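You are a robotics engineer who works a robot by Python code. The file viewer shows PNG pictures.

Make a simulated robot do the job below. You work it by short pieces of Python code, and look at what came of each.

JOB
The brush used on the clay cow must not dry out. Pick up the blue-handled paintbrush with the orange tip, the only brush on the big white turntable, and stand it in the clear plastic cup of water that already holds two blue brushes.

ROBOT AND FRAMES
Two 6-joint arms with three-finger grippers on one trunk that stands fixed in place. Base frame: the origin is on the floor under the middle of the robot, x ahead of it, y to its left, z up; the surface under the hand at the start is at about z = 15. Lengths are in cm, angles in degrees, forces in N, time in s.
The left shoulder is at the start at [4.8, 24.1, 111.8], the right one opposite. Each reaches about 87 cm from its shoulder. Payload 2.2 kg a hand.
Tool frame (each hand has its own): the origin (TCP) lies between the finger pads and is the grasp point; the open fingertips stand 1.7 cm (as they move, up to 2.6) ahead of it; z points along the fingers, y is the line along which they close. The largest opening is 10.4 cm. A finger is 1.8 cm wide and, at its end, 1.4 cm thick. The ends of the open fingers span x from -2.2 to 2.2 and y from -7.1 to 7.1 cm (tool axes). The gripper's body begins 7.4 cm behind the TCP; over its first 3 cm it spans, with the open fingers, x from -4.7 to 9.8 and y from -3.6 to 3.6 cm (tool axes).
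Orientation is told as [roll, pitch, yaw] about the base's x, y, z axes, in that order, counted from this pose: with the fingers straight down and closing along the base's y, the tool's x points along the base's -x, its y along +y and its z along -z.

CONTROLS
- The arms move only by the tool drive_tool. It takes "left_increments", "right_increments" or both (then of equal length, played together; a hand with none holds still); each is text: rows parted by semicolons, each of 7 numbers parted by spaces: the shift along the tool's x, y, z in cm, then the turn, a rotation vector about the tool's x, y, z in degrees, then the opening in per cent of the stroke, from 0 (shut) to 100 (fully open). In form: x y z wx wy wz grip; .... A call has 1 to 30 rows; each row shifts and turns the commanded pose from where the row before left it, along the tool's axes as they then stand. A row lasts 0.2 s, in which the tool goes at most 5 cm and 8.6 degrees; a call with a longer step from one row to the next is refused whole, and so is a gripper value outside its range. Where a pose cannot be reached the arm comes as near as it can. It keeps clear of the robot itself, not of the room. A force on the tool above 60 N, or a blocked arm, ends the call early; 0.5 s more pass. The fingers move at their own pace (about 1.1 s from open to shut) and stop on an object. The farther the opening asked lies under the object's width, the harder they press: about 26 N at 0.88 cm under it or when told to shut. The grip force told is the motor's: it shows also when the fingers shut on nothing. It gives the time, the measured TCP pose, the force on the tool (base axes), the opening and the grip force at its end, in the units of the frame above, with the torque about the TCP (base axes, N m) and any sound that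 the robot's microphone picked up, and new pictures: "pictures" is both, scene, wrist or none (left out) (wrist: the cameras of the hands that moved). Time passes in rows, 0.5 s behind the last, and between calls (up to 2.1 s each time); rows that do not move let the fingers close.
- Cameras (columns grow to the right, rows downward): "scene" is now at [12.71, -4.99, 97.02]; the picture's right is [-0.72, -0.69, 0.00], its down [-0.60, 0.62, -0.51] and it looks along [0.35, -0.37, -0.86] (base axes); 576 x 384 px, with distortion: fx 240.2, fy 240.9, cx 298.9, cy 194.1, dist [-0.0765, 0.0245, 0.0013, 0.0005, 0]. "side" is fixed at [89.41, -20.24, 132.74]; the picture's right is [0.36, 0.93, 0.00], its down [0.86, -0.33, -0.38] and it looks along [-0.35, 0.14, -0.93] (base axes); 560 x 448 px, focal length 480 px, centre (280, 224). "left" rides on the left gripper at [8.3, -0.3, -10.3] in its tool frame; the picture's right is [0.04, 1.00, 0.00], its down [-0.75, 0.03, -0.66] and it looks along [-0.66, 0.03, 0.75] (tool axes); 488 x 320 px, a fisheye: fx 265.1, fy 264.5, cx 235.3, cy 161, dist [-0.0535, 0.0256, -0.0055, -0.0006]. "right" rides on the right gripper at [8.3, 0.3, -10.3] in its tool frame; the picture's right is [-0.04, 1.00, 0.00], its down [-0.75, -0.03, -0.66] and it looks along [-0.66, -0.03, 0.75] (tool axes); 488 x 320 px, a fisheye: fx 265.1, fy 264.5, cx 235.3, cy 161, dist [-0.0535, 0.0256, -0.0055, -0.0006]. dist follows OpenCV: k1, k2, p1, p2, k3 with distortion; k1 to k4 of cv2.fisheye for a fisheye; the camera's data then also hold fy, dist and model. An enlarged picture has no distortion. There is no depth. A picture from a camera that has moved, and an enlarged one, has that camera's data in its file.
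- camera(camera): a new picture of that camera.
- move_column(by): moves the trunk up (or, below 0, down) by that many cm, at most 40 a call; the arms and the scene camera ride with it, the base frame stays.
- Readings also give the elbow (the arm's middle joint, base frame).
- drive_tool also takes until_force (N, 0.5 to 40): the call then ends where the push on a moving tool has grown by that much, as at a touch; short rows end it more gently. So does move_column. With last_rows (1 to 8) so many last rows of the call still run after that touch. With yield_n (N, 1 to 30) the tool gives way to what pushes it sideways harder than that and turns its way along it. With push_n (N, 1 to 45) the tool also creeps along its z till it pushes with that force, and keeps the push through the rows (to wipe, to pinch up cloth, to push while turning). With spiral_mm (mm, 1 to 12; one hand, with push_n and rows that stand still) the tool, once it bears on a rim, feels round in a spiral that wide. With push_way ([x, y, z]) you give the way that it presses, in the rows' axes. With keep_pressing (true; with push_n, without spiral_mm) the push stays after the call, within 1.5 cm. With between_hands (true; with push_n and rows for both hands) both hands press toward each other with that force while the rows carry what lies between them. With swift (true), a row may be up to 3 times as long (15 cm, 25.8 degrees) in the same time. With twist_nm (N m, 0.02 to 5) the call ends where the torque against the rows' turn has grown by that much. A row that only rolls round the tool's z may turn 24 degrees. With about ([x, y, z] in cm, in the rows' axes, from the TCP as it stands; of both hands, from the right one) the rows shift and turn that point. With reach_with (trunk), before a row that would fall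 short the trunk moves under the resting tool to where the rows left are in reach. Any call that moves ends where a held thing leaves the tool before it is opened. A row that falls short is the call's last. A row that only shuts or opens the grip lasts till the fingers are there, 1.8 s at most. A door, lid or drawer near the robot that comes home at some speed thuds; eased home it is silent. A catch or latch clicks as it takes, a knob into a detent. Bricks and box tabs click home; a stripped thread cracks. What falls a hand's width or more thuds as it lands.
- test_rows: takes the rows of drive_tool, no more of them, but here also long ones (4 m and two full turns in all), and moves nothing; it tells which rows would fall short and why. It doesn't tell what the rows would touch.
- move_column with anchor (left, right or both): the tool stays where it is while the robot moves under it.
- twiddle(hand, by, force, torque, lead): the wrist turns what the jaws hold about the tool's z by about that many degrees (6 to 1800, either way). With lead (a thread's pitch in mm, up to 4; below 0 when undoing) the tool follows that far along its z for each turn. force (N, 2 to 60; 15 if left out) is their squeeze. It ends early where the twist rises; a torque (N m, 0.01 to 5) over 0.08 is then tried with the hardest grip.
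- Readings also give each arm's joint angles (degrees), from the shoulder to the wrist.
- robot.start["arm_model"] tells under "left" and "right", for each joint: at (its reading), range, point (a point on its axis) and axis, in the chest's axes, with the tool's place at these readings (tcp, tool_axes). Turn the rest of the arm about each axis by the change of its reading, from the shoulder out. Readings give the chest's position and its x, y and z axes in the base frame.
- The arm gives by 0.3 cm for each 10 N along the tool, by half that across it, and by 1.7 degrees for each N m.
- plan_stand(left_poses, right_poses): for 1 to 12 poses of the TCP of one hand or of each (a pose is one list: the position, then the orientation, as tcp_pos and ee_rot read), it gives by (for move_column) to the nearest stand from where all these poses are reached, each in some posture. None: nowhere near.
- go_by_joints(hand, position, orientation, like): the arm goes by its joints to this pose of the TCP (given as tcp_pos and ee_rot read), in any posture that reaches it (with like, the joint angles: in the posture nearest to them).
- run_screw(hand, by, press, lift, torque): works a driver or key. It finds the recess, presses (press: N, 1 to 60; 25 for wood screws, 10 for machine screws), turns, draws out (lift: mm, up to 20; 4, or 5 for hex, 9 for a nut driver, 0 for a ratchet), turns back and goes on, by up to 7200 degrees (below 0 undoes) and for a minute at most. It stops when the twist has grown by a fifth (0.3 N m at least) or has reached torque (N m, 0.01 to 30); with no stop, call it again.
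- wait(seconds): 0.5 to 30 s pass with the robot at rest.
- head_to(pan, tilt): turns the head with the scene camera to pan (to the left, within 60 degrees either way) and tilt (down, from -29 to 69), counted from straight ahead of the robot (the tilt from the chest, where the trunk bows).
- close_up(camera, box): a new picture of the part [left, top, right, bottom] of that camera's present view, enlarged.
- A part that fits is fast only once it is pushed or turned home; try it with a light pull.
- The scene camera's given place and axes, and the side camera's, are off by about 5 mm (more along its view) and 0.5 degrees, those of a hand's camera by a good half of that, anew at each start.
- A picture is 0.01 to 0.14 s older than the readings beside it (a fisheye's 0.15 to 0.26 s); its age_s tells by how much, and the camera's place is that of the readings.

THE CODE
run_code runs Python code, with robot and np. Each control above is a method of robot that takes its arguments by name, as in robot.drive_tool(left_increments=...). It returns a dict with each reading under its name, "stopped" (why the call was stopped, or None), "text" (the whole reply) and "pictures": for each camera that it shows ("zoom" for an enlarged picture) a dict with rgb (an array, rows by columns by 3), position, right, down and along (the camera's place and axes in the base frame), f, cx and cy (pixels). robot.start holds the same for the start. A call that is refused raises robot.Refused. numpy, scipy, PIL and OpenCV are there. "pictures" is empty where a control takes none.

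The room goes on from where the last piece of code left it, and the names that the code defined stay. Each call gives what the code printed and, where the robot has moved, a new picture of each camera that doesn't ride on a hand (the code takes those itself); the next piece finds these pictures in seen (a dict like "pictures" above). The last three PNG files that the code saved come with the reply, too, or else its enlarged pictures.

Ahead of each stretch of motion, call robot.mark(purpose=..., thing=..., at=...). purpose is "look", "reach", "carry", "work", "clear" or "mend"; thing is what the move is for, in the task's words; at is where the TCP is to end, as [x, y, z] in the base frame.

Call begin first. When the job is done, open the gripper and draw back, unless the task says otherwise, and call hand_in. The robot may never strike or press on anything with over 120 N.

Request:
begin()

```text
The code runs in /workdir/runs/start0.
t: 0.0
left_tcp_pos: [51.7, 24.11, 71.26]
left_ee_rot: [0.1, -0.1, 0.1]
left_ft_force: [-0.1, 0.2, -0.8]
left_moment: [-0.02, 0.01, 0.0]
left_opening: 10.41
left_gripper_force: 0.2
left_joint angles: [30.4, 0.0, 0.0, 91.1, 0.0, -115.2, 0.1]
left_elbow: [21.55, 23.79, 81.48]
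right_tcp_pos: [36.51, -41.7, 60.0]
right_ee_rot: [0.0, -0.1, 0.0]
right_ft_force: [0.5, 0.1, -0.2]
right_moment: [0.0, 0.03, 0.0]
right_opening: 10.41
right_gripper_force: 0.0
right_joint angles: [-0.2, 33.3, 0.0, 99.8, 33.1, -91.7, 5.3]
right_elbow: [4.71, -43.29, 82.81]
trunk travel left (down, up): [-31.2, 43.0]
chest position: [2.87, -0.04, 111.98]
chest axes: [[0.994, 0.0002, -0.1097], [-0.0002, 1.0, 0.0001], [0.1097, -0.0001, 0.994]]
head pan, tilt: [-46.2, 59.4]
at 0 s; pictures: scene, side
```

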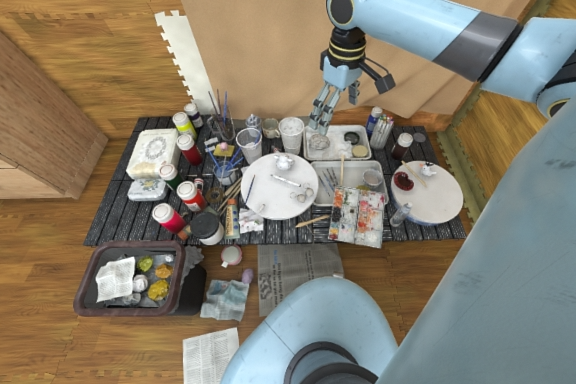

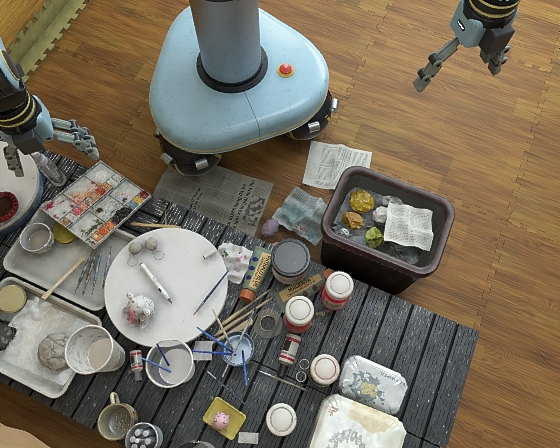

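```python
from PIL import Image
import cv2
def sv(p,n):
    Image.fromarray(p['rgb']).save(n)
def info(p): return {k:v for k,v in p.items() if k!='rgb'}
z1=robot.close_up(camera='side',box=[90,215,290,415])['pictures']['zoom']; sv(z1,'z1.png'); print(info(z1),z1['rgb'].shape)
z2=robot.close_up(camera='scene',box=[195,105,335,235])['pictures']['zoom']; sv(z2,'z2.png'); print(info(z2),z2['rgb'].shape)
print(robot.start['arm_model'])
for k,p in robot.start['pictures'].items(): print(k,info(p))
```

```text
{'position': array([ 89.41, -20.24, 132.74]), 'right': array([0.3579, 0.9338, 0.    ]), 'down': array([ 0.8647, -0.3314, -0.3774]), 'along': array([-0.3524,  0.1351, -0.9261]), 'f': 1074.4, 'cx': 481.6, 'cy': 20.2, 'age_s': 0.048} (448, 560, 3)
{'position': array([12.71, -4.99, 97.02]), 'right': array([-7.215e-01, -6.924e-01,  2.000e-04]), 'down': array([-0.5962,  0.6211, -0.5087]), 'along': array([ 0.3521, -0.3672, -0.8609]), 'f': 696.1, 'cx': 389.3, 'cy': 264.1, 'age_s': 0.04} (384, 576, 3)
{'left': {'at': [30.44, 0.02, 0.0, 91.13, 0.03, -115.17, 0.06], 'range': [[-66.0, 170.0], [-23.0, 147.0], [0.0, 0.0], [2.0, 144.0], [-164.0, 164.0], [-115.0, 115.0], [-172.0, 172.0]], 'point': [[1.96, 17.03, 0.02], [1.96, 24.13, 0.02], [7.18, 24.13, -8.86], [21.98, 24.14, -28.02], [32.21, 24.14, -25.3], [50.56, 24.14, -14.02], [51.17, 24.14, -19.48]], 'axis': [[0.0, -1.0, 0.0001], [0.862, 0.0, 0.507], [0.0, 0.0, 0.0], [0.0002, -1.0, -0.0002], [-0.8518, 0.0, -0.5238], [-0.0001, -1.0, 0.0003], [-0.1119, 0.0003, 0.9937]], 'slides': [False, False, False, False, False, False, False], 'tcp': [52.93, 24.13, -35.1], 'tool_axes': [[-0.9937, -0.0009, -0.1119], [-0.0009, 1.0, -0.0004], [0.1119, -0.0003, -0.9937]]}, 'right': {'at': [-0.23, 33.32, 0.0, 99.8, 33.1, -91.71, 5.33], 'range': [[-66.0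, 170.0], [-23.0, 147.0], [0.0, 0.0], [2.0, 144.0], [-164.0, 164.0], [-115.0, 115.0], [-172.0, 172.0]], 'point': [[1.96, -17.01, 0.02], [1.96, -24.11, 0.02], [1.92, -29.77, -8.58], [4.89, -42.97, -28.66], [15.4, -43.66, -29.76], [36.63, -41.65, -26.78], [37.24, -41.65, -32.25]], 'axis': [[0.0, -1.0, 0.0001], [-1.0, 0.0, 0.0037], [0.0, 0.0, 0.0], [0.002, -0.8355, 0.5494], [0.9859, 0.0935, 0.1386], [0.093, -0.9956, 0.0104], [0.1094, -0.0001, -0.994]], 'slides': [False, False, False, False, False, False, False], 'tcp': [38.96, -41.65, -47.87], 'tool_axes': [[-0.994, -0.0006, -0.1094], [-0.0006, 1.0, -0.0002], [0.1094, -0.0001, -0.994]]}}
scene {'position': array([12.71, -4.99, 97.02]), 'right': array([-7.215e-01, -6.924e-01,  2.000e-04]), 'down': array([-0.5962,  0.6211, -0.5087]), 'along': array([ 0.3521, -0.3672, -0.8609]), 'f': 240.2, 'cx': 298.9, 'cy': 194.1, 'fy': 240.9, 'dist': array([-0.0765,  0.0245,  0.0013,  0.0005,  0.    ]), 'model': 'radial', 'age_s': 0.04}
right {'position': array([ 28.23, -41.29,  70.38]), 'right': array([ 3.860e-02,  9.992e-01, -1.000e-04]), 'down': array([ 0.7546, -0.0292,  0.6556]), 'along': array([ 0.6551, -0.0254, -0.755 ]), 'f': 265.1, 'cx': 235.3, 'cy': 161.0, 'fy': 264.5, 'dist': array([-0.0535,  0.0256, -0.0055, -0.0006]), 'model': 'fisheye', 'age_s': 0.2}
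left {'position': array([43.34, 23.7 , 81.41]), 'right': array([-0.0405,  0.9992, -0.0022]), 'down': array([0.7523, 0.0319, 0.658 ]), 'along': array([ 0.6576,  0.0249, -0.7529]), 'f': 265.1, 'cx': 235.3, 'cy': 161.0, 'fy': 264.5, 'dist': array([-0.0535,  0.0256, -0.0055, -0.0006]), 'model': 'fisheye', 'age_s': 0.229}
side {'position': array([ 89.41, -20.24, 132.74]), 'right': array([0.3579, 0.9338, 0.    ]), 'down': array([ 0.8647, -0.3314, -0.3774]), 'along': array([-0.3524,  0.1351, -0.9261]), 'f': 479.6, 'cx': 280.0, 'cy': 224.0, 'age_s': 0.048}
at 0 s; pictures: z1.png, z2.png
```

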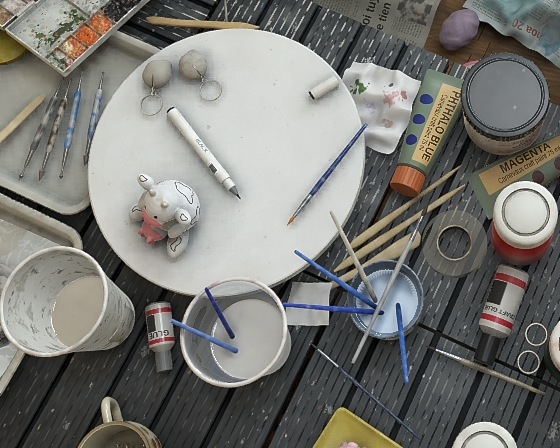

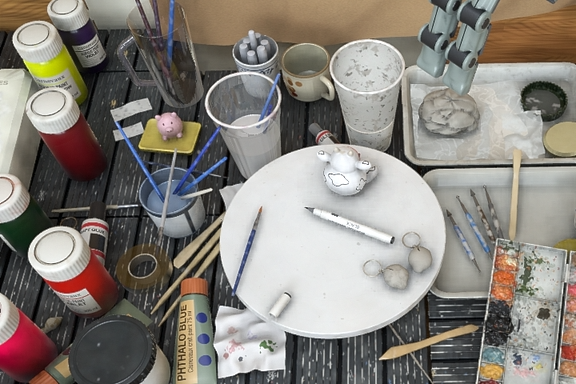

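```python
z3=robot.close_up(camera='side',box=[170,255,256,325])['pictures']['zoom']; print(info(z3),z3['rgb'].shape)
z4=robot.close_up(camera='scene',box=[222,165,292,212])['pictures']['zoom']; print(info(z4),z4['rgb'].shape)
def sv2(p,n,s=2):
    im=Image.fromarray(p['rgb']); im.resize((im.width*s,im.height*s),Image.BICUBIC).save(n)
sv2(z3,'z3.png'); sv2(z4,'z4.png')
r0=robot.camera(camera='right')['pictures']['right']; sv2(r0,'r0.png')
```

```text
{'position': array([ 89.41, -20.24, 132.74]), 'right': array([0.3579, 0.9338, 0.    ]), 'down': array([ 0.8647, -0.3314, -0.3774]), 'along': array([-0.3524,  0.1351, -0.9261]), 'f': 3069.7, 'cx': 708.8, 'cy': -198.4, 'age_s': 0.048} (448, 560, 3)
{'position': array([12.71, -4.99, 97.02]), 'right': array([-7.215e-01, -6.924e-01,  2.000e-04]), 'down': array([-0.5962,  0.6211, -0.5087]), 'along': array([ 0.3521, -0.3672, -0.8609]), 'f': 1951.4, 'cx': 631.3, 'cy': 237.9, 'age_s': 0.04} (384, 576, 3)
at 0 s; pictures: z3.png, z4.png, r0.png
```

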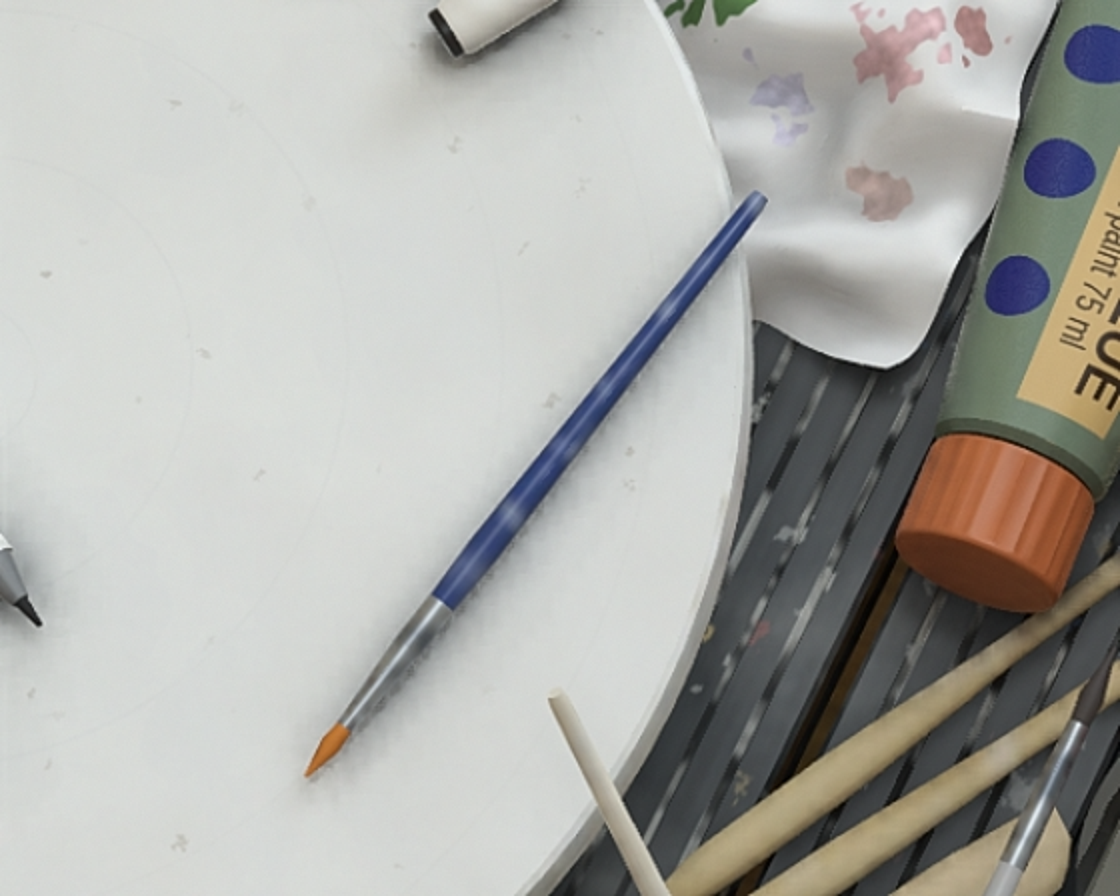

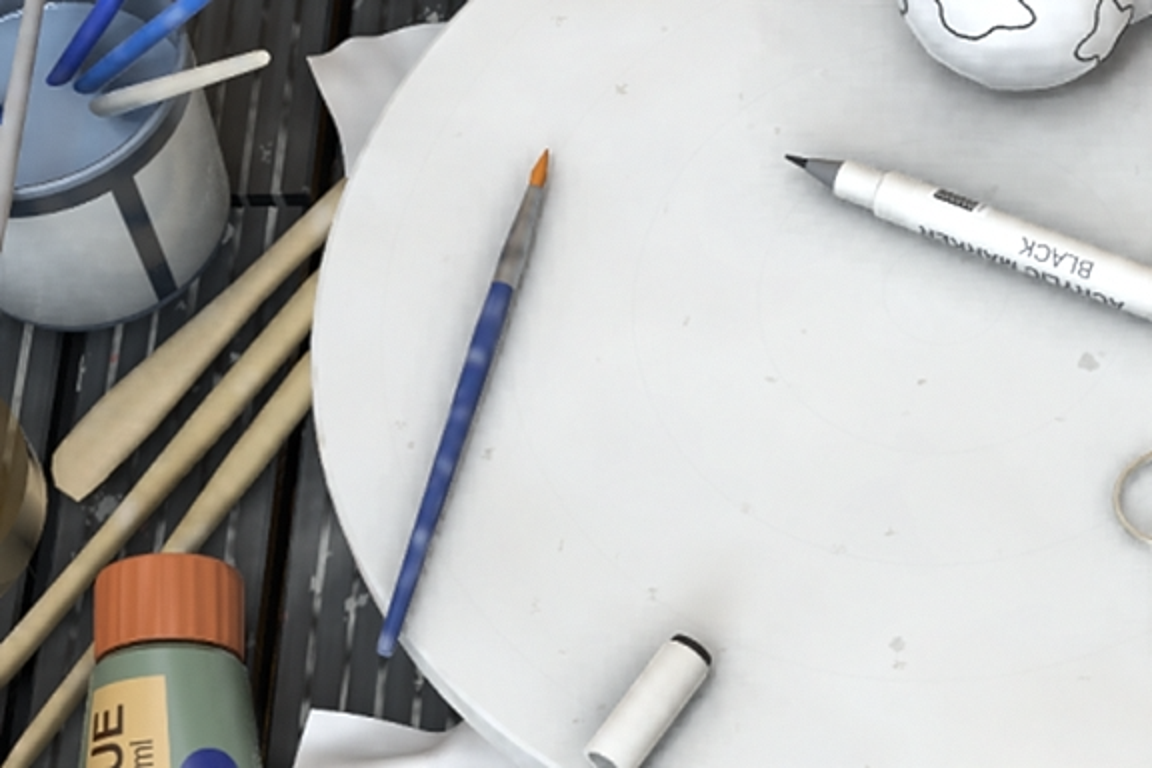

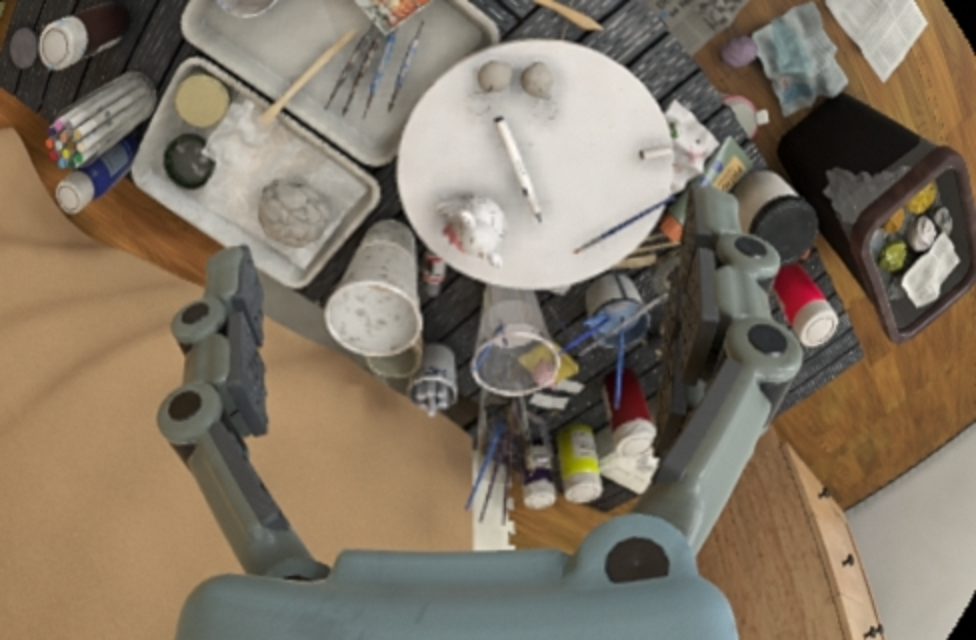

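```python
def ray(p,u,v,s=1):
    # pixel coords in picture enlarged s times
    u=(u+0.5)/s-0.5; v=(v+0.5)/s-0.5
    fx=p['f']; fy=p.get('fy',fx)
    if 'dist' in p and p.get('dist') is not None:
        K=np.array([[fx,0,p['cx']],[0,fy,p['cy']],[0,0,1.]])
        pt=np.array([[[u,v]]],float)
        if p['model']=='fisheye': x,y=cv2.fisheye.undistortPoints(pt,K,np.array(p['dist'],float))[0,0]
        else: x,y=cv2.undistortPoints(pt,K,np.array(p['dist'],float))[0,0]
    else: x=(u-p['cx'])/fx; y=(v-p['cy'])/fy
    d=np.array(p['along'])+x*np.array(p['right'])+y*np.array(p['down'])
    return np.array(p['position'],float), d/np.linalg.norm(d)
def tri(*rs):
    A=np.zeros((3,3));b=np.zeros(3)
    for o,d in rs:
        M=np.eye(3)-np.outer(d,d);A+=M;b+=M@o
    X=np.linalg.solve(A,b)
    return X.round(2),[round(float(np.linalg.norm(np.cross(X-o,d))),2) for o,d in rs]
def atz(r,z):
    o,d=r; return o+d*(z-o[2])/d[2]
def proj(p,X,s=1):
    X=np.atleast_2d(np.array(X,float))-np.array(p['position'])
    c=np.stack([X@np.array(p['right']),X@np.array(p['down']),X@np.array(p['along'])],1)
    fx=p['f']; fy=p.get('fy',fx)
    K=np.array([[fx,0,p['cx']],[0,fy,p['cy']],[0,0,1.]])
    if p.get('dist') is not None:
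        if p['model']=='fisheye': uv=cv2.fisheye.projectPoints(c[:,None,:],np.zeros(3),np.zeros(3),K,np.array(p['dist'],float))[0][:,0]
        else: uv=cv2.projectPoints(c,np.zeros(3),np.zeros(3),K,np.array(p['dist'],float))[0][:,0]
    else: uv=c[:,:2]/c[:,2:]*[fx,fy]+[p['cx'],p['cy']]
    return (uv+0.5)*s-0.5
for n,a,b,c in [('tip',(306,777),(547,149),(574,251)),('ferr0',(343,729),(537,186),None),('ferr',(444,602),(502,285),None),('end',(760,195),(385,655),None),('marker tip',(41,626),(786,157),(541,222)),('cap',(446,33),(693,648),(641,155)),('spot',(46,274),(1088,361),None),('spot',(204,353),(771,379),None),('spot',(629,484),(401,425),None),('spot',(180,842),(621,89),None),('spot',(453,145),(653,594),None)]:
    rs=[ray(z3,*a,2),ray(z4,*b,2)]
    print(n,tri(*rs), tri(*rs,ray(r0,*c,2)) if c else '')
z5=robot.close_up(camera='side',box=[130,320,230,400])['pictures']['zoom']
z6=robot.close_up(camera='scene',box=[207,118,291,174])['pictures']['zoom']
z7=robot.close_up(camera='right',box=[210,125,350,217])['pictures']['zoom']
sv2(z5,'z5.png'); sv2(z6,'z6.png'); sv2(z7,'z7.png')
```

```text
tip (array([ 61.47, -31.3 ,  22.45]), [0.32, 0.32]) (array([ 61.18, -31.28,  21.76]), [0.29, 0.73, 0.74])
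ferr0 (array([ 60.87, -30.45,  22.42]), [0.34, 0.34]) 
ferr (array([ 59.32, -28.05,  22.48]), [0.35, 0.35]) 
end (array([ 54.01, -20.18,  22.17]), [0.3, 0.3]) 
marker tip (array([ 57.16, -34.95,  22.64]), [0.3, 0.3]) (array([ 56.95, -35.03,  22.06]), [0.31, 0.56, 0.5])
cap (array([ 49.04, -24.72,  22.74]), [0.35, 0.35]) (array([ 48.83, -24.82,  22.17]), [0.42, 0.52, 0.45])
spot (array([ 49.43, -34.88,  20.77]), [2.05, 2.05]) 
spot (array([ 53.18, -30.76,  22.16]), [0.3, 0.3]) 
spot (array([ 58.34, -24.2 ,  22.06]), [0.31, 0.31]) 
spot (array([ 61.71, -33.78,  22.16]), [0.3, 0.3]) 
spot (array([ 50.98, -25.24,  22.09]), [0.29, 0.29])
at 0 s; pictures: z5.png, z6.png, z7.png
```

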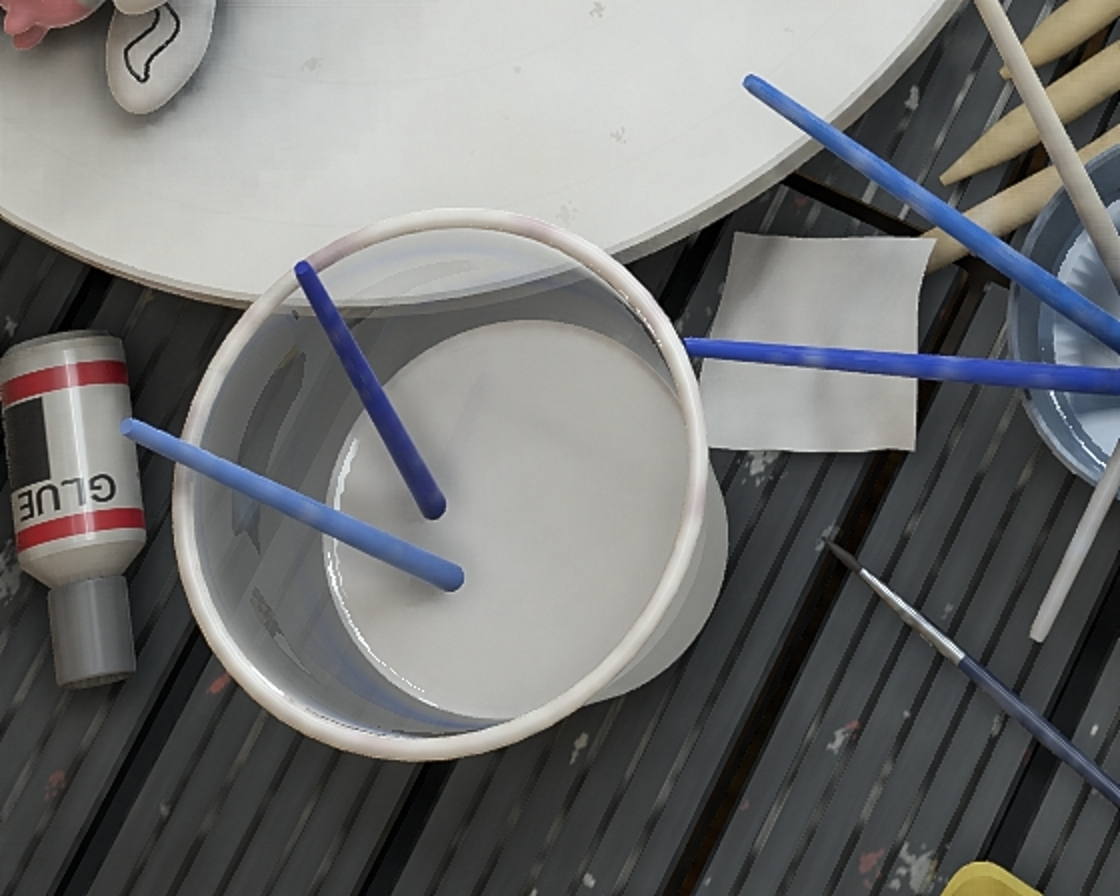

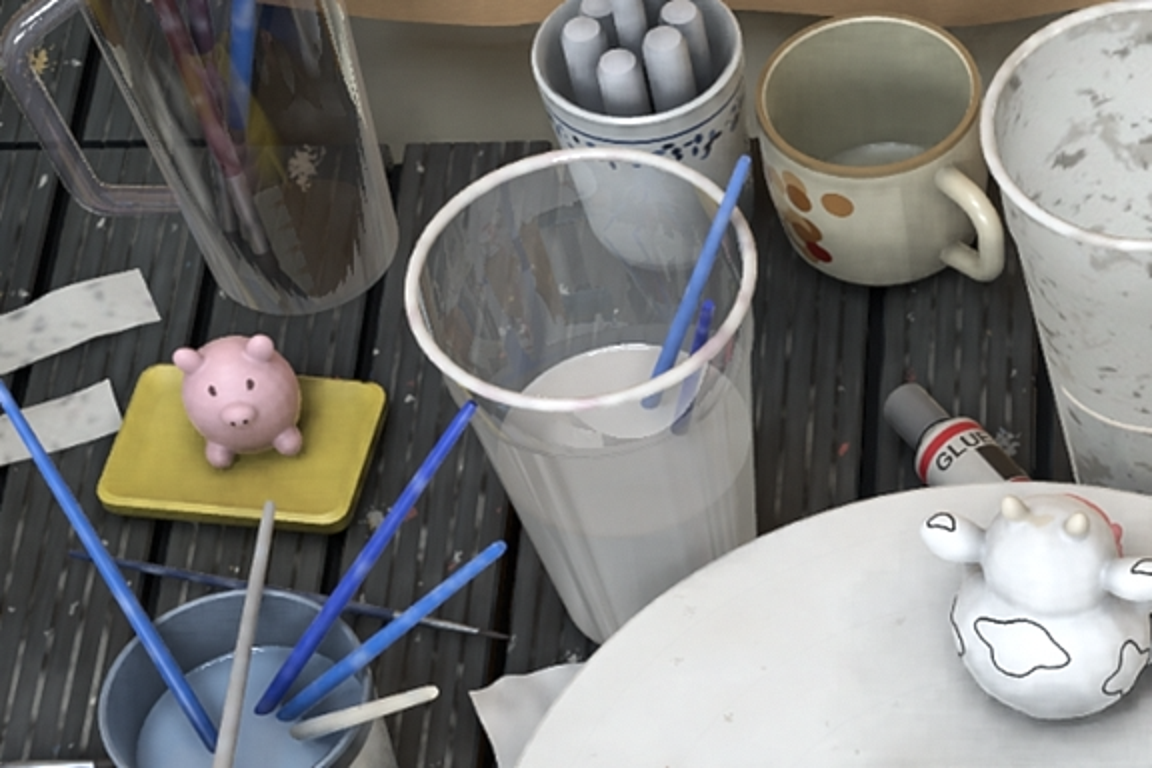

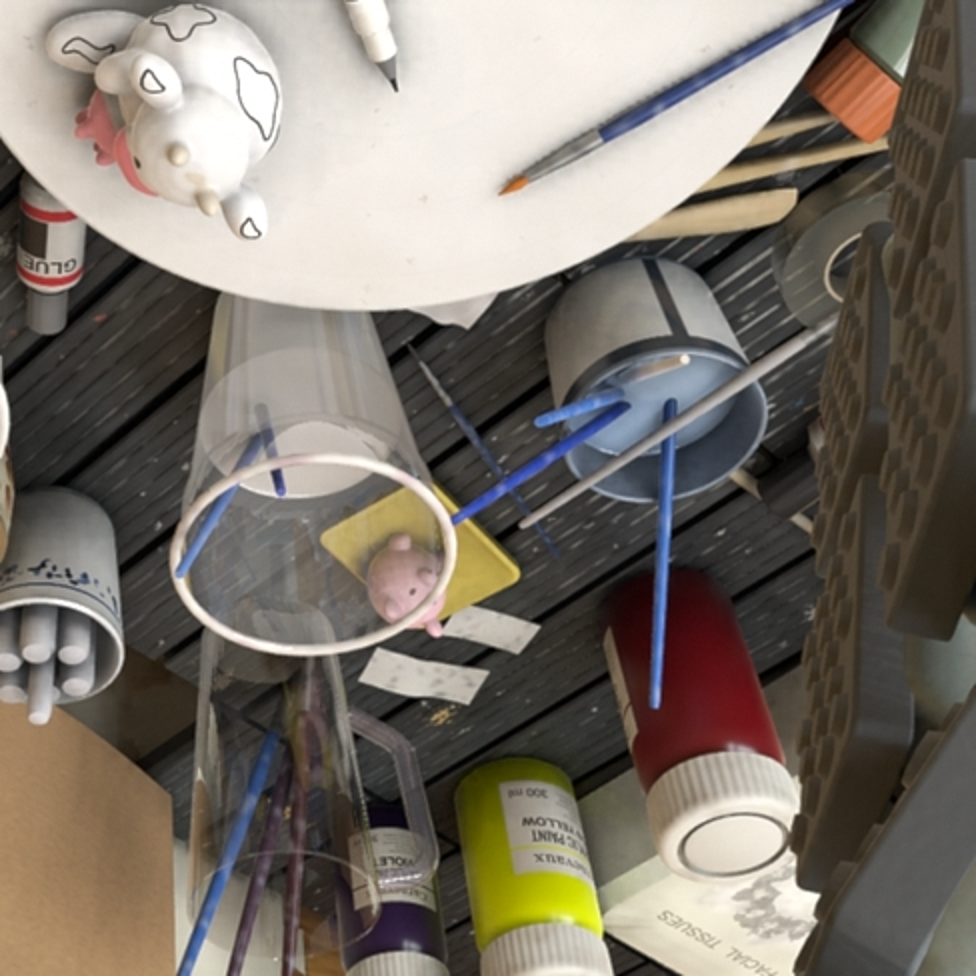

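```python
from scipy.optimize import least_squares
from scipy.spatial.transform import Rotation as Ro
pts={
'cupA top':[(z5,127,427),(z6,745,160),(z7,180,574)],
'cupB top':[(z5,303,267),(z6,708,304),(z7,281,493)],
'cupA water':[(z5,453,578),(z6,651,402)],
'cupB water':[(z5,434,508),(z6,679,428),(z7,262,409)],
'n1 top':[(z5,688,347),(z6,472,405),(z7,456,520)],
'n2 top':[(z5,750,82),(z6,502,546),(z7,539,421)],
'n3 top':[(z3,556,695),(z6,434,692),(z7,684,358)],
'n4 grey end':[(z5,1038,636),(z6,269,505),(z7,523,525)],
'thin tip':[(z5,825,539),(z6,513,638),(z7,408,342)],
'tip':[(z3,306,777),(z4,547,149),(z7,499,194)],
'ferr':[(z3,444,602),(z4,502,285),(z7,601,136)],
'mtip':[(z3,41,626),(z4,786,157),(z7,397,92)],
}
for n,o in pts.items(): print(n,tri(*[ray(*a,2) for a in o]),tri(*[ray(*a,2) for a in o[:2]]))
rim={ 'z5':(z5,[(460,217),(600,265),(690,400),(695,500),(640,650),(520,733),(410,750),(260,690),(183,520),(215,370),(330,252)]),
'z6':(z6,[(590,154),(700,185),(749,260),(720,340),(570,405),(460,375),(413,290),(470,193)]),
'z7':(z7,[(310,459),(420,485),(451,545),(410,620),(310,651),(210,618),(177,555),(220,488)])}
def fitc(rim,x0):
    def res(x):
        r=[]
        for p,ps in rim.values():
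            for u,v in ps:
                X=atz(ray(p,u,v,2),x[2]); r.append(np.hypot(X[0]-x[0],X[1]-x[1])-x[3])
        return r
    s=least_squares(res,x0); return s.x.round(2),np.std(s.fun)
print(fitc(rim,[70,-40,30,5]))
z8=robot.close_up(camera='right',box=[230,25,350,145])['pictures']['zoom']; sv2(z8,'z8.png')
z9=robot.close_up(camera='side',box=[0,70,125,190])['pictures']['zoom']; sv2(z9,'z9.png')
z10=robot.close_up(camera='scene',box=[290,40,410,145])['pictures']['zoom']; sv2(z10,'z10.png')
```

```text
cupA top (array([ 68.48, -42.56,  32.45]), [0.21, 0.54, 0.46]) (array([ 68.59, -42.53,  32.94]), [0.28, 0.28])
cupB top (array([ 66.51, -39.17,  30.84]), [0.26, 0.53, 0.43]) (array([ 66.62, -39.12,  31.34]), [0.3, 0.3])
cupA water (array([ 71.61, -39.54,  23.13]), [0.36, 0.36]) (array([ 71.61, -39.54,  23.13]), [0.36, 0.36])
cupB water (array([ 70.08, -39.5 ,  22.61]), [0.27, 0.59, 0.5]) (array([ 70.21, -39.49,  23.14]), [0.32, 0.32])
n1 top (array([ 70.04, -33.13,  28.8 ]), [0.26, 0.6, 0.52]) (array([ 70.19, -33.17,  29.3 ]), [0.33, 0.33])
n2 top (array([ 65.7 , -30.63,  28.65]), [0.29, 0.55, 0.46]) (array([ 65.84, -30.63,  29.13]), [0.32, 0.32])
n3 top (array([ 63.19, -26.28,  28.65]), [0.31, 0.54, 0.44]) (array([ 63.34, -26.29,  29.12]), [0.33, 0.33])
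n4 grey end (array([ 76.66, -29.14,  22.51]), [0.28, 0.6, 0.51]) (array([ 76.76, -29.16,  23.08]), [0.33, 0.33])
thin tip (array([ 72.43, -33.25,  15.99]), [0.34, 0.64, 0.53]) (array([ 72.57, -33.26,  16.56]), [0.39, 0.39])
tip (array([ 61.29, -31.32,  21.94]), [0.31, 0.55, 0.48]) (array([ 61.47, -31.3 ,  22.45]), [0.32, 0.32])
ferr (array([ 59.13, -28.1 ,  21.94]), [0.37, 0.56, 0.47]) (array([ 59.32, -28.05,  22.48]), [0.35, 0.35])
mtip (array([ 56.99, -34.99,  22.19]), [0.3, 0.49, 0.41]) (array([ 57.16, -34.95,  22.64]), [0.3, 0.3])
(array([ 70.93, -38.04,  29.57,   4.79]), np.float64(0.39329290132287675))
at 0 s; pictures: z8.png, z9.png, z10.png
```

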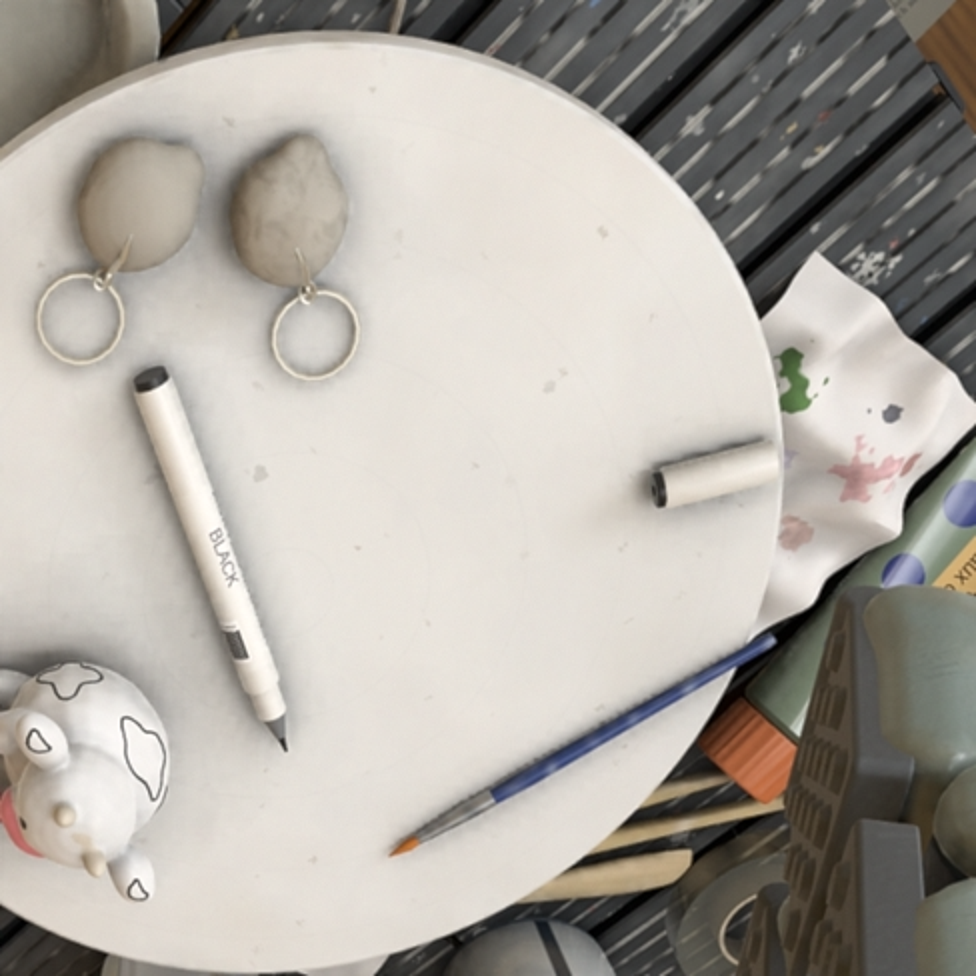

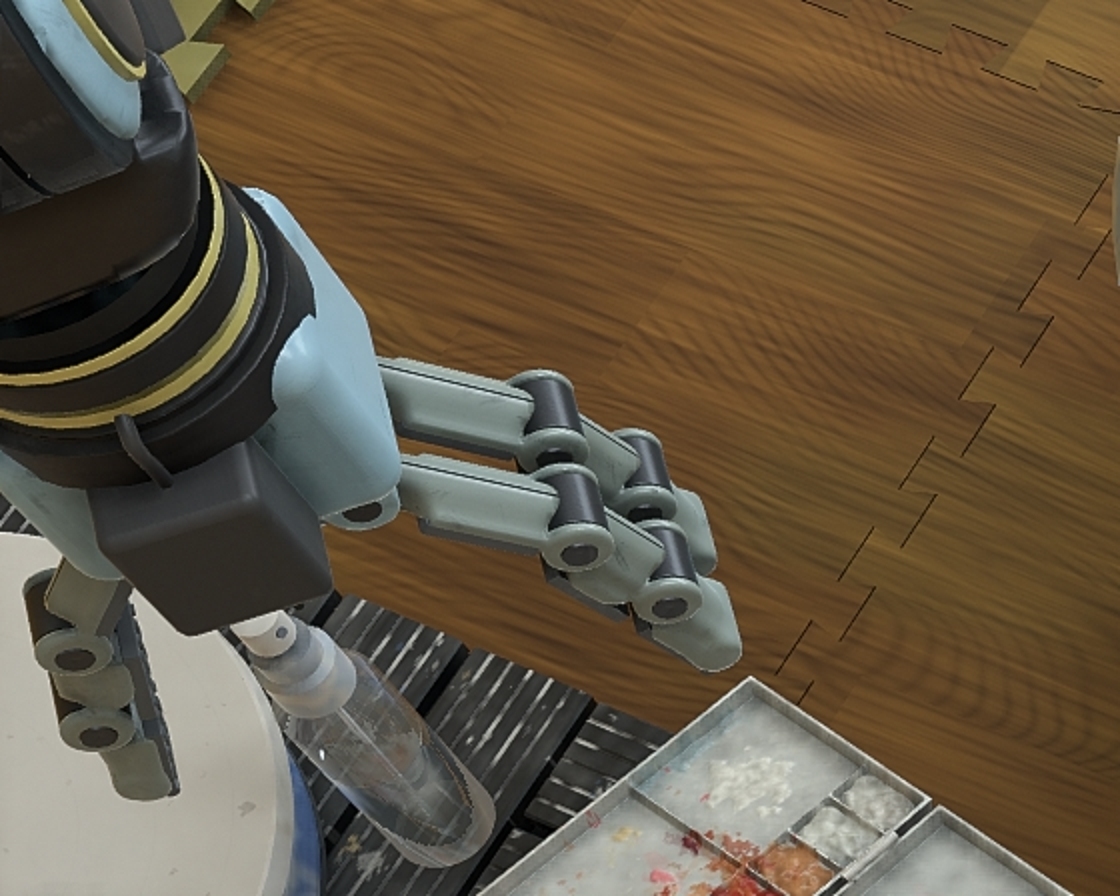

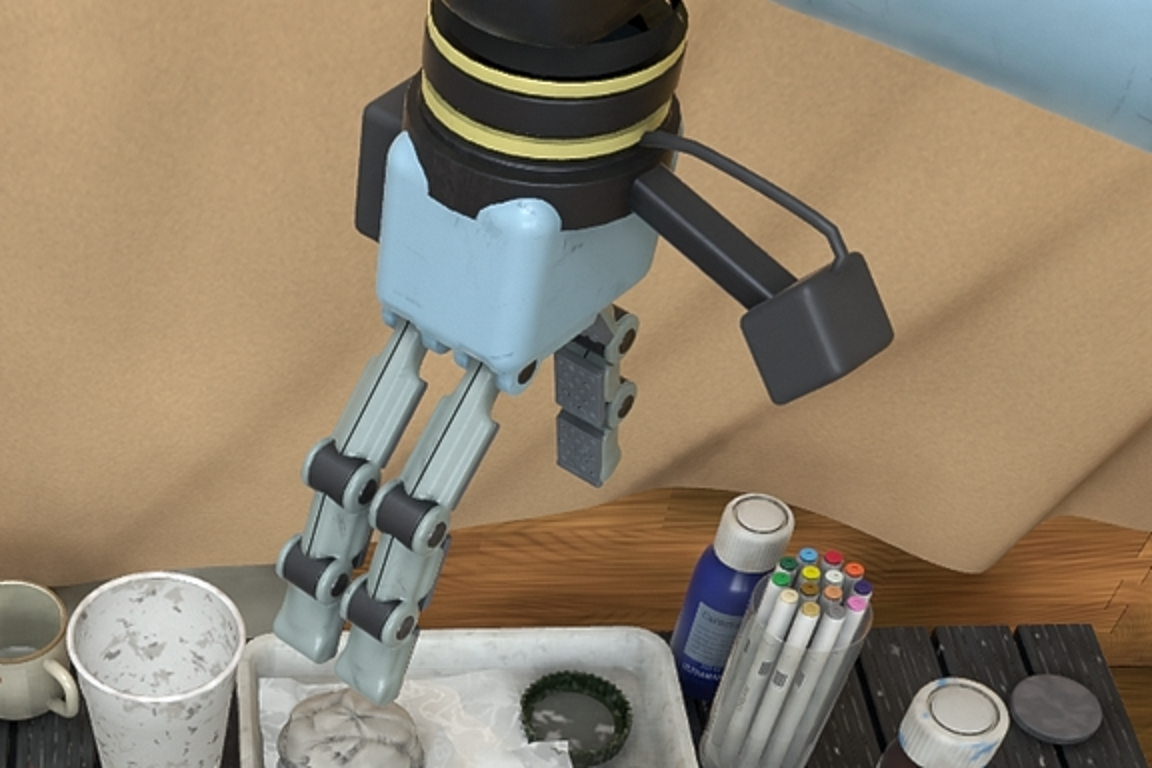

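```python
R0=np.diag([-1.,1,-1])
def rpy2R(r): return Ro.from_euler('xyz',r,degrees=True).as_matrix()@R0
def R2rpy(R): return Ro.from_matrix(R@R0.T).as_euler('xyz',degrees=True)
def placeR(az,beta):
    a,b=np.radians([az,beta]); h=np.array([np.cos(a),np.sin(a),0]); up=np.array([0,0,1.])
    z=h*np.cos(b)-up*np.sin(b); x=up*np.cos(b)+h*np.sin(b); return np.stack([x,np.cross(z,x),z],1)
pick=[55.4,-22.3,24.4,0,0,-56]
print(robot.plan_stand(right_poses=[pick])['text'])
for az in [-45,-30,-15,0,30,60,90,110,124]:
    R=placeR(az,22); p=np.array([70.9,-38,30.5])-R[:,2]*1.0
    r=robot.plan_stand(right_poses=[pick,list(p)+list(R2rpy(R)),list(p+[0,0,12])+list(R2rpy(R))])
    print(az,r['text'])
zb1=robot.close_up(camera='side',box=[230,150,470,340])['pictures']['zoom']; sv2(zb1,'zb1.png')
zb2=robot.close_up(camera='scene',box=[65,185,265,325])['pictures']['zoom']; sv2(zb2,'zb2.png')
```

```text
by: -30.0
-45 by: -30.0
-30 by: -30.0
-15 by: -30.0
0 by: -30.0
30 by: -30.0
60 by: None
90 by: None
110 by: None
124 by: None
at 0 s; pictures: scene, side, zb1.png, zb2.png
```

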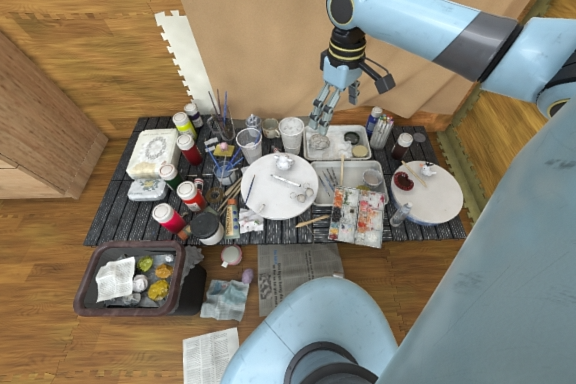

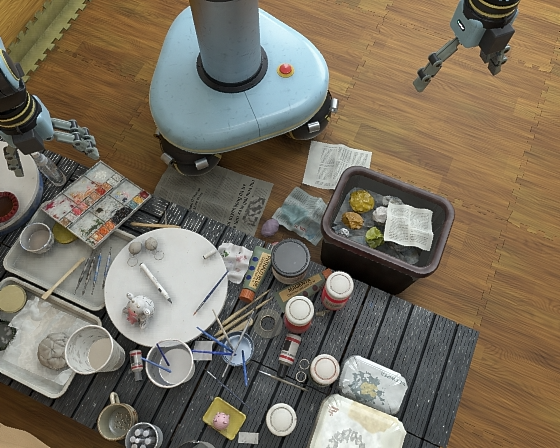

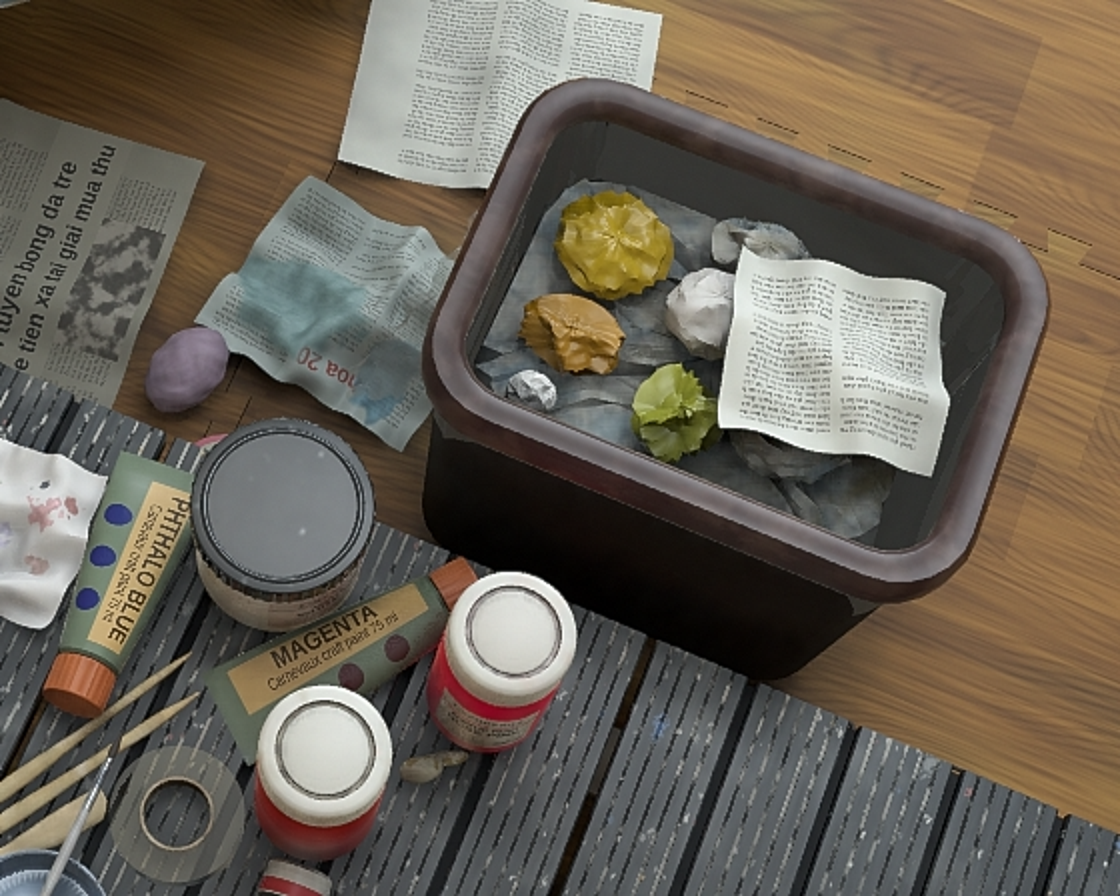

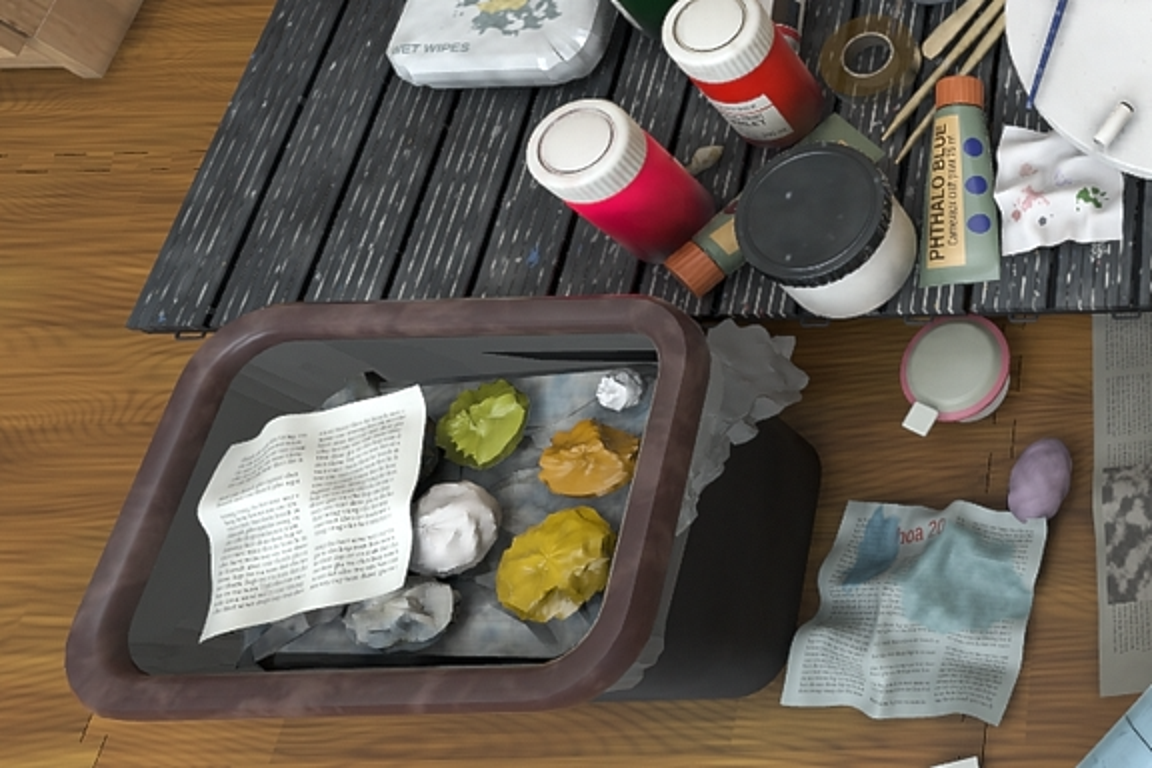

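```python
pts.update({
'end':[(z3,760,195),(z4,385,655),(z8,773,640)],
's1':[(z3,46,274),(z4,921,382),(z8,358,548)],
's2':[(z3,204,353),(z4,771,379)],
's3':[(z3,629,484),(z4,401,425)],
's4':[(z3,180,842),(z4,621,89),(z8,313,859)],
's5':[(z3,453,145),(z4,653,594)],
's6':[(z4,1088,361),(z8,260,473)],
's7':[(z4,897,645),(z8,549,387)],
'paper1':[(zb1,720,427),(zb2,419,385)],
'paper2':[(zb1,944,291),(zb2,201,641)],
'news':[(zb1,311,177),(zb2,1000,725)],
'news2':[(zb1,403,450),(zb2,848,502)],
'lid':[(zb1,305,531),(zb2,788,196)],
'pinkcap':[(zb1,514,630),(zb2,577,141)],
'redcap':[(zb1,325,746),(zb2,708,20)],
})
for n in ['s1','s6','s7','paper1','paper2','news','news2','lid','pinkcap','redcap']: print(n,tri(*[ray(*a,2) for a in pts[n]]))
print('bin corner',tri(ray(zb1,560,125,2),ray(zb2,590,645,2)),tri(ray(zb1,930,540,2),ray(zb2,255,348,2)))
def camof(p):
    q=np.array(p['position'])
    return 0 if q[2]>125 else (1 if q[2]>90 else 2)
def corr(p,c):
    q=dict(p); R=Ro.from_rotvec(np.radians(c[3:])).as_matrix()
    q['position']=np.array(p['position'])+c[:3]
    for k in('right','down','along'): q[k]=R@np.array(p[k])
    return q
names=list(pts); X0=np.array([tri(*[ray(*a,2) for a in pts[n]])[0] for n in names])
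def res(x):
    C=x[:18].reshape(3,6); X=x[18:].reshape(-1,3); r=[]
    for n,Xi in zip(names,X):
        for p,u,v in pts[n]:
            o,d=ray(corr(p,C[camof(p)]),u,v,2); r+=list(np.cross(Xi-o,d)/0.05)
    r+=list((C/np.array([[.5]*3+[.4]*3,[.5]*3+[.4]*3,[.28]*3+[.25]*3])).ravel())
    return np.array(r)
s=least_squares(res,np.r_[np.zeros(18),X0.ravel()],loss='soft_l1')
C0=s.x[:18].reshape(3,6); print(C0.round(2), np.sqrt(np.mean(s.fun**2)))
P=dict(zip(names,s.x[18:].reshape(-1,3)))
for n in names: print(n,P[n].round(2))
print(fitc({k:(corr(p,C0[camof(p)]),ps) for k,(p,ps) in rim.items()},[70,-40,30,5]))
print([k for k in robot.start])
```

```text
s1 (array([ 50.47, -33.13,  21.73]), [0.32, 0.45, 0.41])
s6 (array([ 47.68, -36.15,  22.65]), [0.35, 0.35])
s7 (array([ 45.69, -28.3 ,  22.33]), [0.33, 0.33])
paper1 (array([62.02, 15.84, 27.76]), [0.41, 0.41])
paper2 (array([58.89, 30.64, 25.75]), [0.47, 0.47])
news (array([30.21,  7.25,  2.41]), [0.55, 0.55])
news2 (array([49.56,  5.8 ,  1.9 ]), [0.45, 0.45])
lid (array([58.74, -5.04, 24.77]), [0.39, 0.39])
pinkcap (array([68.16,  1.75, 29.3 ]), [0.38, 0.38])
redcap (array([70.05, -8.59, 29.14]), [0.31, 0.31])
bin corner (array([43.39, 15.86, 27.22]), [0.08, 0.08]) (array([71.04, 22.09, 27.72]), [1.14, 1.14])
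[[-0.16  0.08 -0.08 -0.09 -0.24  0.14]
 [-0.13  0.05  0.16  0.42  0.4   0.15]
 [ 0.09 -0.04 -0.02 -0.07 -0.   -0.2 ]] 0.35215701585473547
cupA top [ 68.77 -42.64  31.64]
cupB top [ 66.79 -39.22  30.  ]
cupA water [ 71.84 -39.62  21.56]
cupB water [ 70.42 -39.56  21.59]
n1 top [ 70.35 -33.12  27.95]
n2 top [ 65.97 -30.59  27.8 ]
n3 top [ 63.44 -26.21  27.81]
n4 grey end [ 77.02 -29.08  21.56]
thin tip [ 72.8  -33.23  14.85]
tip [ 61.56 -31.29  20.91]
ferr [ 59.37 -28.03  20.91]
mtip [ 57.23 -35.01  21.11]
end [ 54.03 -20.04  20.76]
s1 [ 50.65 -33.13  20.59]
s2 [ 53.18 -30.78  20.61]
s3 [ 58.38 -24.11  20.55]
s4 [ 61.81 -33.82  20.57]
s5 [ 50.95 -25.19  20.56]
s6 [ 48.25 -36.16  20.63]
s7 [ 46.12 -28.07  20.54]
paper1 [61.97 16.42 26.65]
paper2 [58.77 31.37 24.69]
news [29.72  7.87  0.14]
news2 [49.39  6.41 -0.14]
lid [58.74 -4.7  23.45]
pinkcap [68.22  2.19 28.14]
redcap [70.16 -8.27 27.92]
(array([ 71.21, -38.03,  28.76,   4.79]), np.float64(0.058227782176254336))
['stopped', 'text', 't', 'left_tcp_pos', 'left_ee_rot', 'left_ft_force', 'left_moment', 'left_opening', 'left_gripper_force', 'left_joint angles', 'left_elbow', 'right_tcp_pos', 'right_ee_rot', 'right_ft_force', 'right_moment', 'right_opening', 'right_gripper_force', 'right_joint angles', 'right_elbow', 'trunk travel left (down, up)', 'chest position', 'chest axes', 'head pan, tilt', 'pictures', 'arm_model']
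at 0 s; pictures: none, as the robot has not moved
```

```python
AM=robot.start['arm_model']['right']; q0=np.array(AM['at']); RNG=np.array(AM['range'])
def fk(q,chest,pts=False):
    R=np.eye(3);t=np.zeros(3);J=[]
    for i in range(7):
        a=np.array(AM['axis'][i]);p=np.array(AM['point'][i]); J.append(R@p+t)
        if np.linalg.norm(a)<.5: continue
        Ri=Ro.from_rotvec(a/np.linalg.norm(a)*np.radians(q[i]-q0[i])).as_matrix()
        t=t+R@(p-Ri@p); R=R@Ri
    cp,cR=chest
    p=cp+cR@(R@np.array(AM['tcp'])+t); Rt=cR@R@np.array(AM['tool_axes']).T
    if pts: return p,Rt,[cp+cR@j for j in J]
    return p,Rt
def chest_of(r): return np.array(r['chest position']),np.array(r['chest axes']).T
ch0=chest_of(robot.start); print(fk(q0,ch0))
idx=[0,1,3,4,5,6]
def ik(p,R,chest,qs,lim=True):
    def f(x):
        q=np.zeros(7);q[idx]=x;pp,RR=fk(q,chest)
        return np.r_[pp-p,20*Ro.from_matrix(RR@R.T).as_rotvec()]
    b=(RNG[idx,0],RNG[idx,1]) if lim else (-np.inf,np.inf)
    x0=np.array(qs,float)[idx]
    if lim: x0=np.clip(x0,RNG[idx,0]+.01,RNG[idx,1]-.01)
    s=least_squares(f,x0,bounds=b); q=np.zeros(7);q[idx]=s.x
    return q,np.linalg.norm(s.fun)
chL=(ch0[0]-[0,0,30],ch0[1])
d=P['tip']-P['end'];L=np.linalg.norm(d);d/=L;yaw=np.degrees(np.arctan2(d[1],d[0]));print(L,yaw)
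G=P['end']+d*2.3
for y in (yaw,yaw+180):
    print('pick',y,[np.round(a,1) for a in ik(np.r_[G[:2],23.2],rpy2R([0,0,y]),chL,[30,0,0,50,0,-70,-y])])
for az in [-56,-45,-30,-15,0,15,30]:
  for zz in (29.5,41):
    R=placeR(az,25); p=np.array([71.2,-38,zz])-R[:,2]*1.0
    S=set()
    for s5 in(-120,0,120):
        for s6 in(-30,30):
            for s7 in(-120,0,120):
                q,e=ik(p,R,chL,[30,0,0,50,s5,s6,s7])
                if e<.05: S.add(tuple(int(round(a)) for a in q))
    print(az,zz,S)
```

```text
(array([ 36.353231, -41.677421,  60.119143]), array([[-1.00003706e+00, -8.18340000e-04, -2.98180000e-04],
       [-7.87860000e-04,  9.99999900e-01,  2.12800000e-05],
       [ 2.98140000e-04, -3.29800000e-05, -1.00003719e+00]]))
13.538820387241328 -56.20428590444146
pick -56.20428590444146 [array([ 36.9,  -2.2,   0. ,  47.7,  -1.9, -78.3,  57.7]), np.float64(0.0)]
pick 123.79571409555854 [array([  36.9,   -2.2,    0. ,   47.6,   -1.9,  -78.3, -122.3]), np.float64(0.0)]
-56 29.5 set()
-56 41 {(46, -3, 0, 44, 113, 58, 82), (46, -3, 0, 44, -67, -58, -98)}
-45 29.5 set()
-45 41 {(38, 0, 0, 57, 122, 50, 69), (38, 0, 0, 57, -58, -50, -111)}
-30 29.5 {(40, 3, 0, 31, -81, -24, -85), (40, 3, 0, 31, 99, 24, 95)}
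-30 41 {(31, 4, 0, 68, 141, 39, 49), (31, 4, 0, 68, -39, -39, -131)}
-15 29.5 {(35, 8, 0, 40, -56, -8, -113), (35, 8, 0, 40, 124, 8, 67)}
-15 41 {(28, 11, 0, 72, -11, -31, -157)}
0 29.5 {(35, 13, 0, 37, 90, -10, 98), (35, 13, 0, 37, -90, 11, -82)}
0 41 {(27, 17, 0, 70, 27, -27, 168), (27, 17, 0, 70, -153, 27, -12)}
15 29.5 set()
15 41 {(31, 22, 0, 62, -117, 34, -49), (31, 22, 0, 63, 63, -34, 131)}
30 29.5 set()
30 41 {(39, 24, 0, 47, -97, 48, -76), (39, 24, 0, 48, 83, -48, 104)}
at 0 s; pictures: none, as the robot has not moved
```

```python
f1=robot.close_up(camera='right',box=[260,80,420,305])['pictures']['zoom']; sv2(f1,'f1.png')
f2=robot.close_up(camera='right',box=[50,110,200,305])['pictures']['zoom']; sv2(f2,'f2.png')
def pose(r): return np.array(r['right_tcp_pos'],float),rpy2R(r['right_ee_rot'])
def intool(r,st,x):
    p,R=pose(st);o,dd=r;o=R.T@(o-p);dd=R.T@dd
    return (o+dd*(x-o[0])/dd[0]).round(2)
for n,uv,x in [('pivot',(637,560),2.6),('j1',(767,339),2.25),('j2',(751,247),2.2),('t j1',(184,405),.95),('t j2',(195,313),.9)]:
    print(n,intool(ray(r0,*uv,2),robot.start,x))
p_,R_=pose(robot.start)
for n,a,b in [('pivot',(637,560),(526,372)),('j1',(767,339),(436,535)),('j2',(751,247),(405,627)),('tj1',(184,405),(627,336)),('tj2',(195,313),(624,403))]:
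    X,e=tri(ray(corr(r0,C0[2]),*a,2),ray(corr(z10,C0[1]),*b,2)); print(n,(R_.T@(X-p_)).round(2),e)
```

```text
pivot [ 2.6   2.1  -8.12]
j1 [ 2.25  5.6  -4.15]
j2 [ 2.2   6.72 -0.97]
t j1 [ 0.95 -5.8  -4.28]
t j2 [ 0.9  -6.85 -1.2 ]
pivot [ 2.45  2.04 -8.09] [0.03, 0.03]
j1 [ 2.49  5.21 -4.53] [0.04, 0.04]
j2 [ 2.53  6.14 -1.71] [0.04, 0.04]
tj1 [ 0.96 -5.82 -4.43] [0.09, 0.09]
tj2 [ 1.02 -6.69 -1.57] [0.09, 0.09]
at 0 s; pictures: f1.png, f2.png
```

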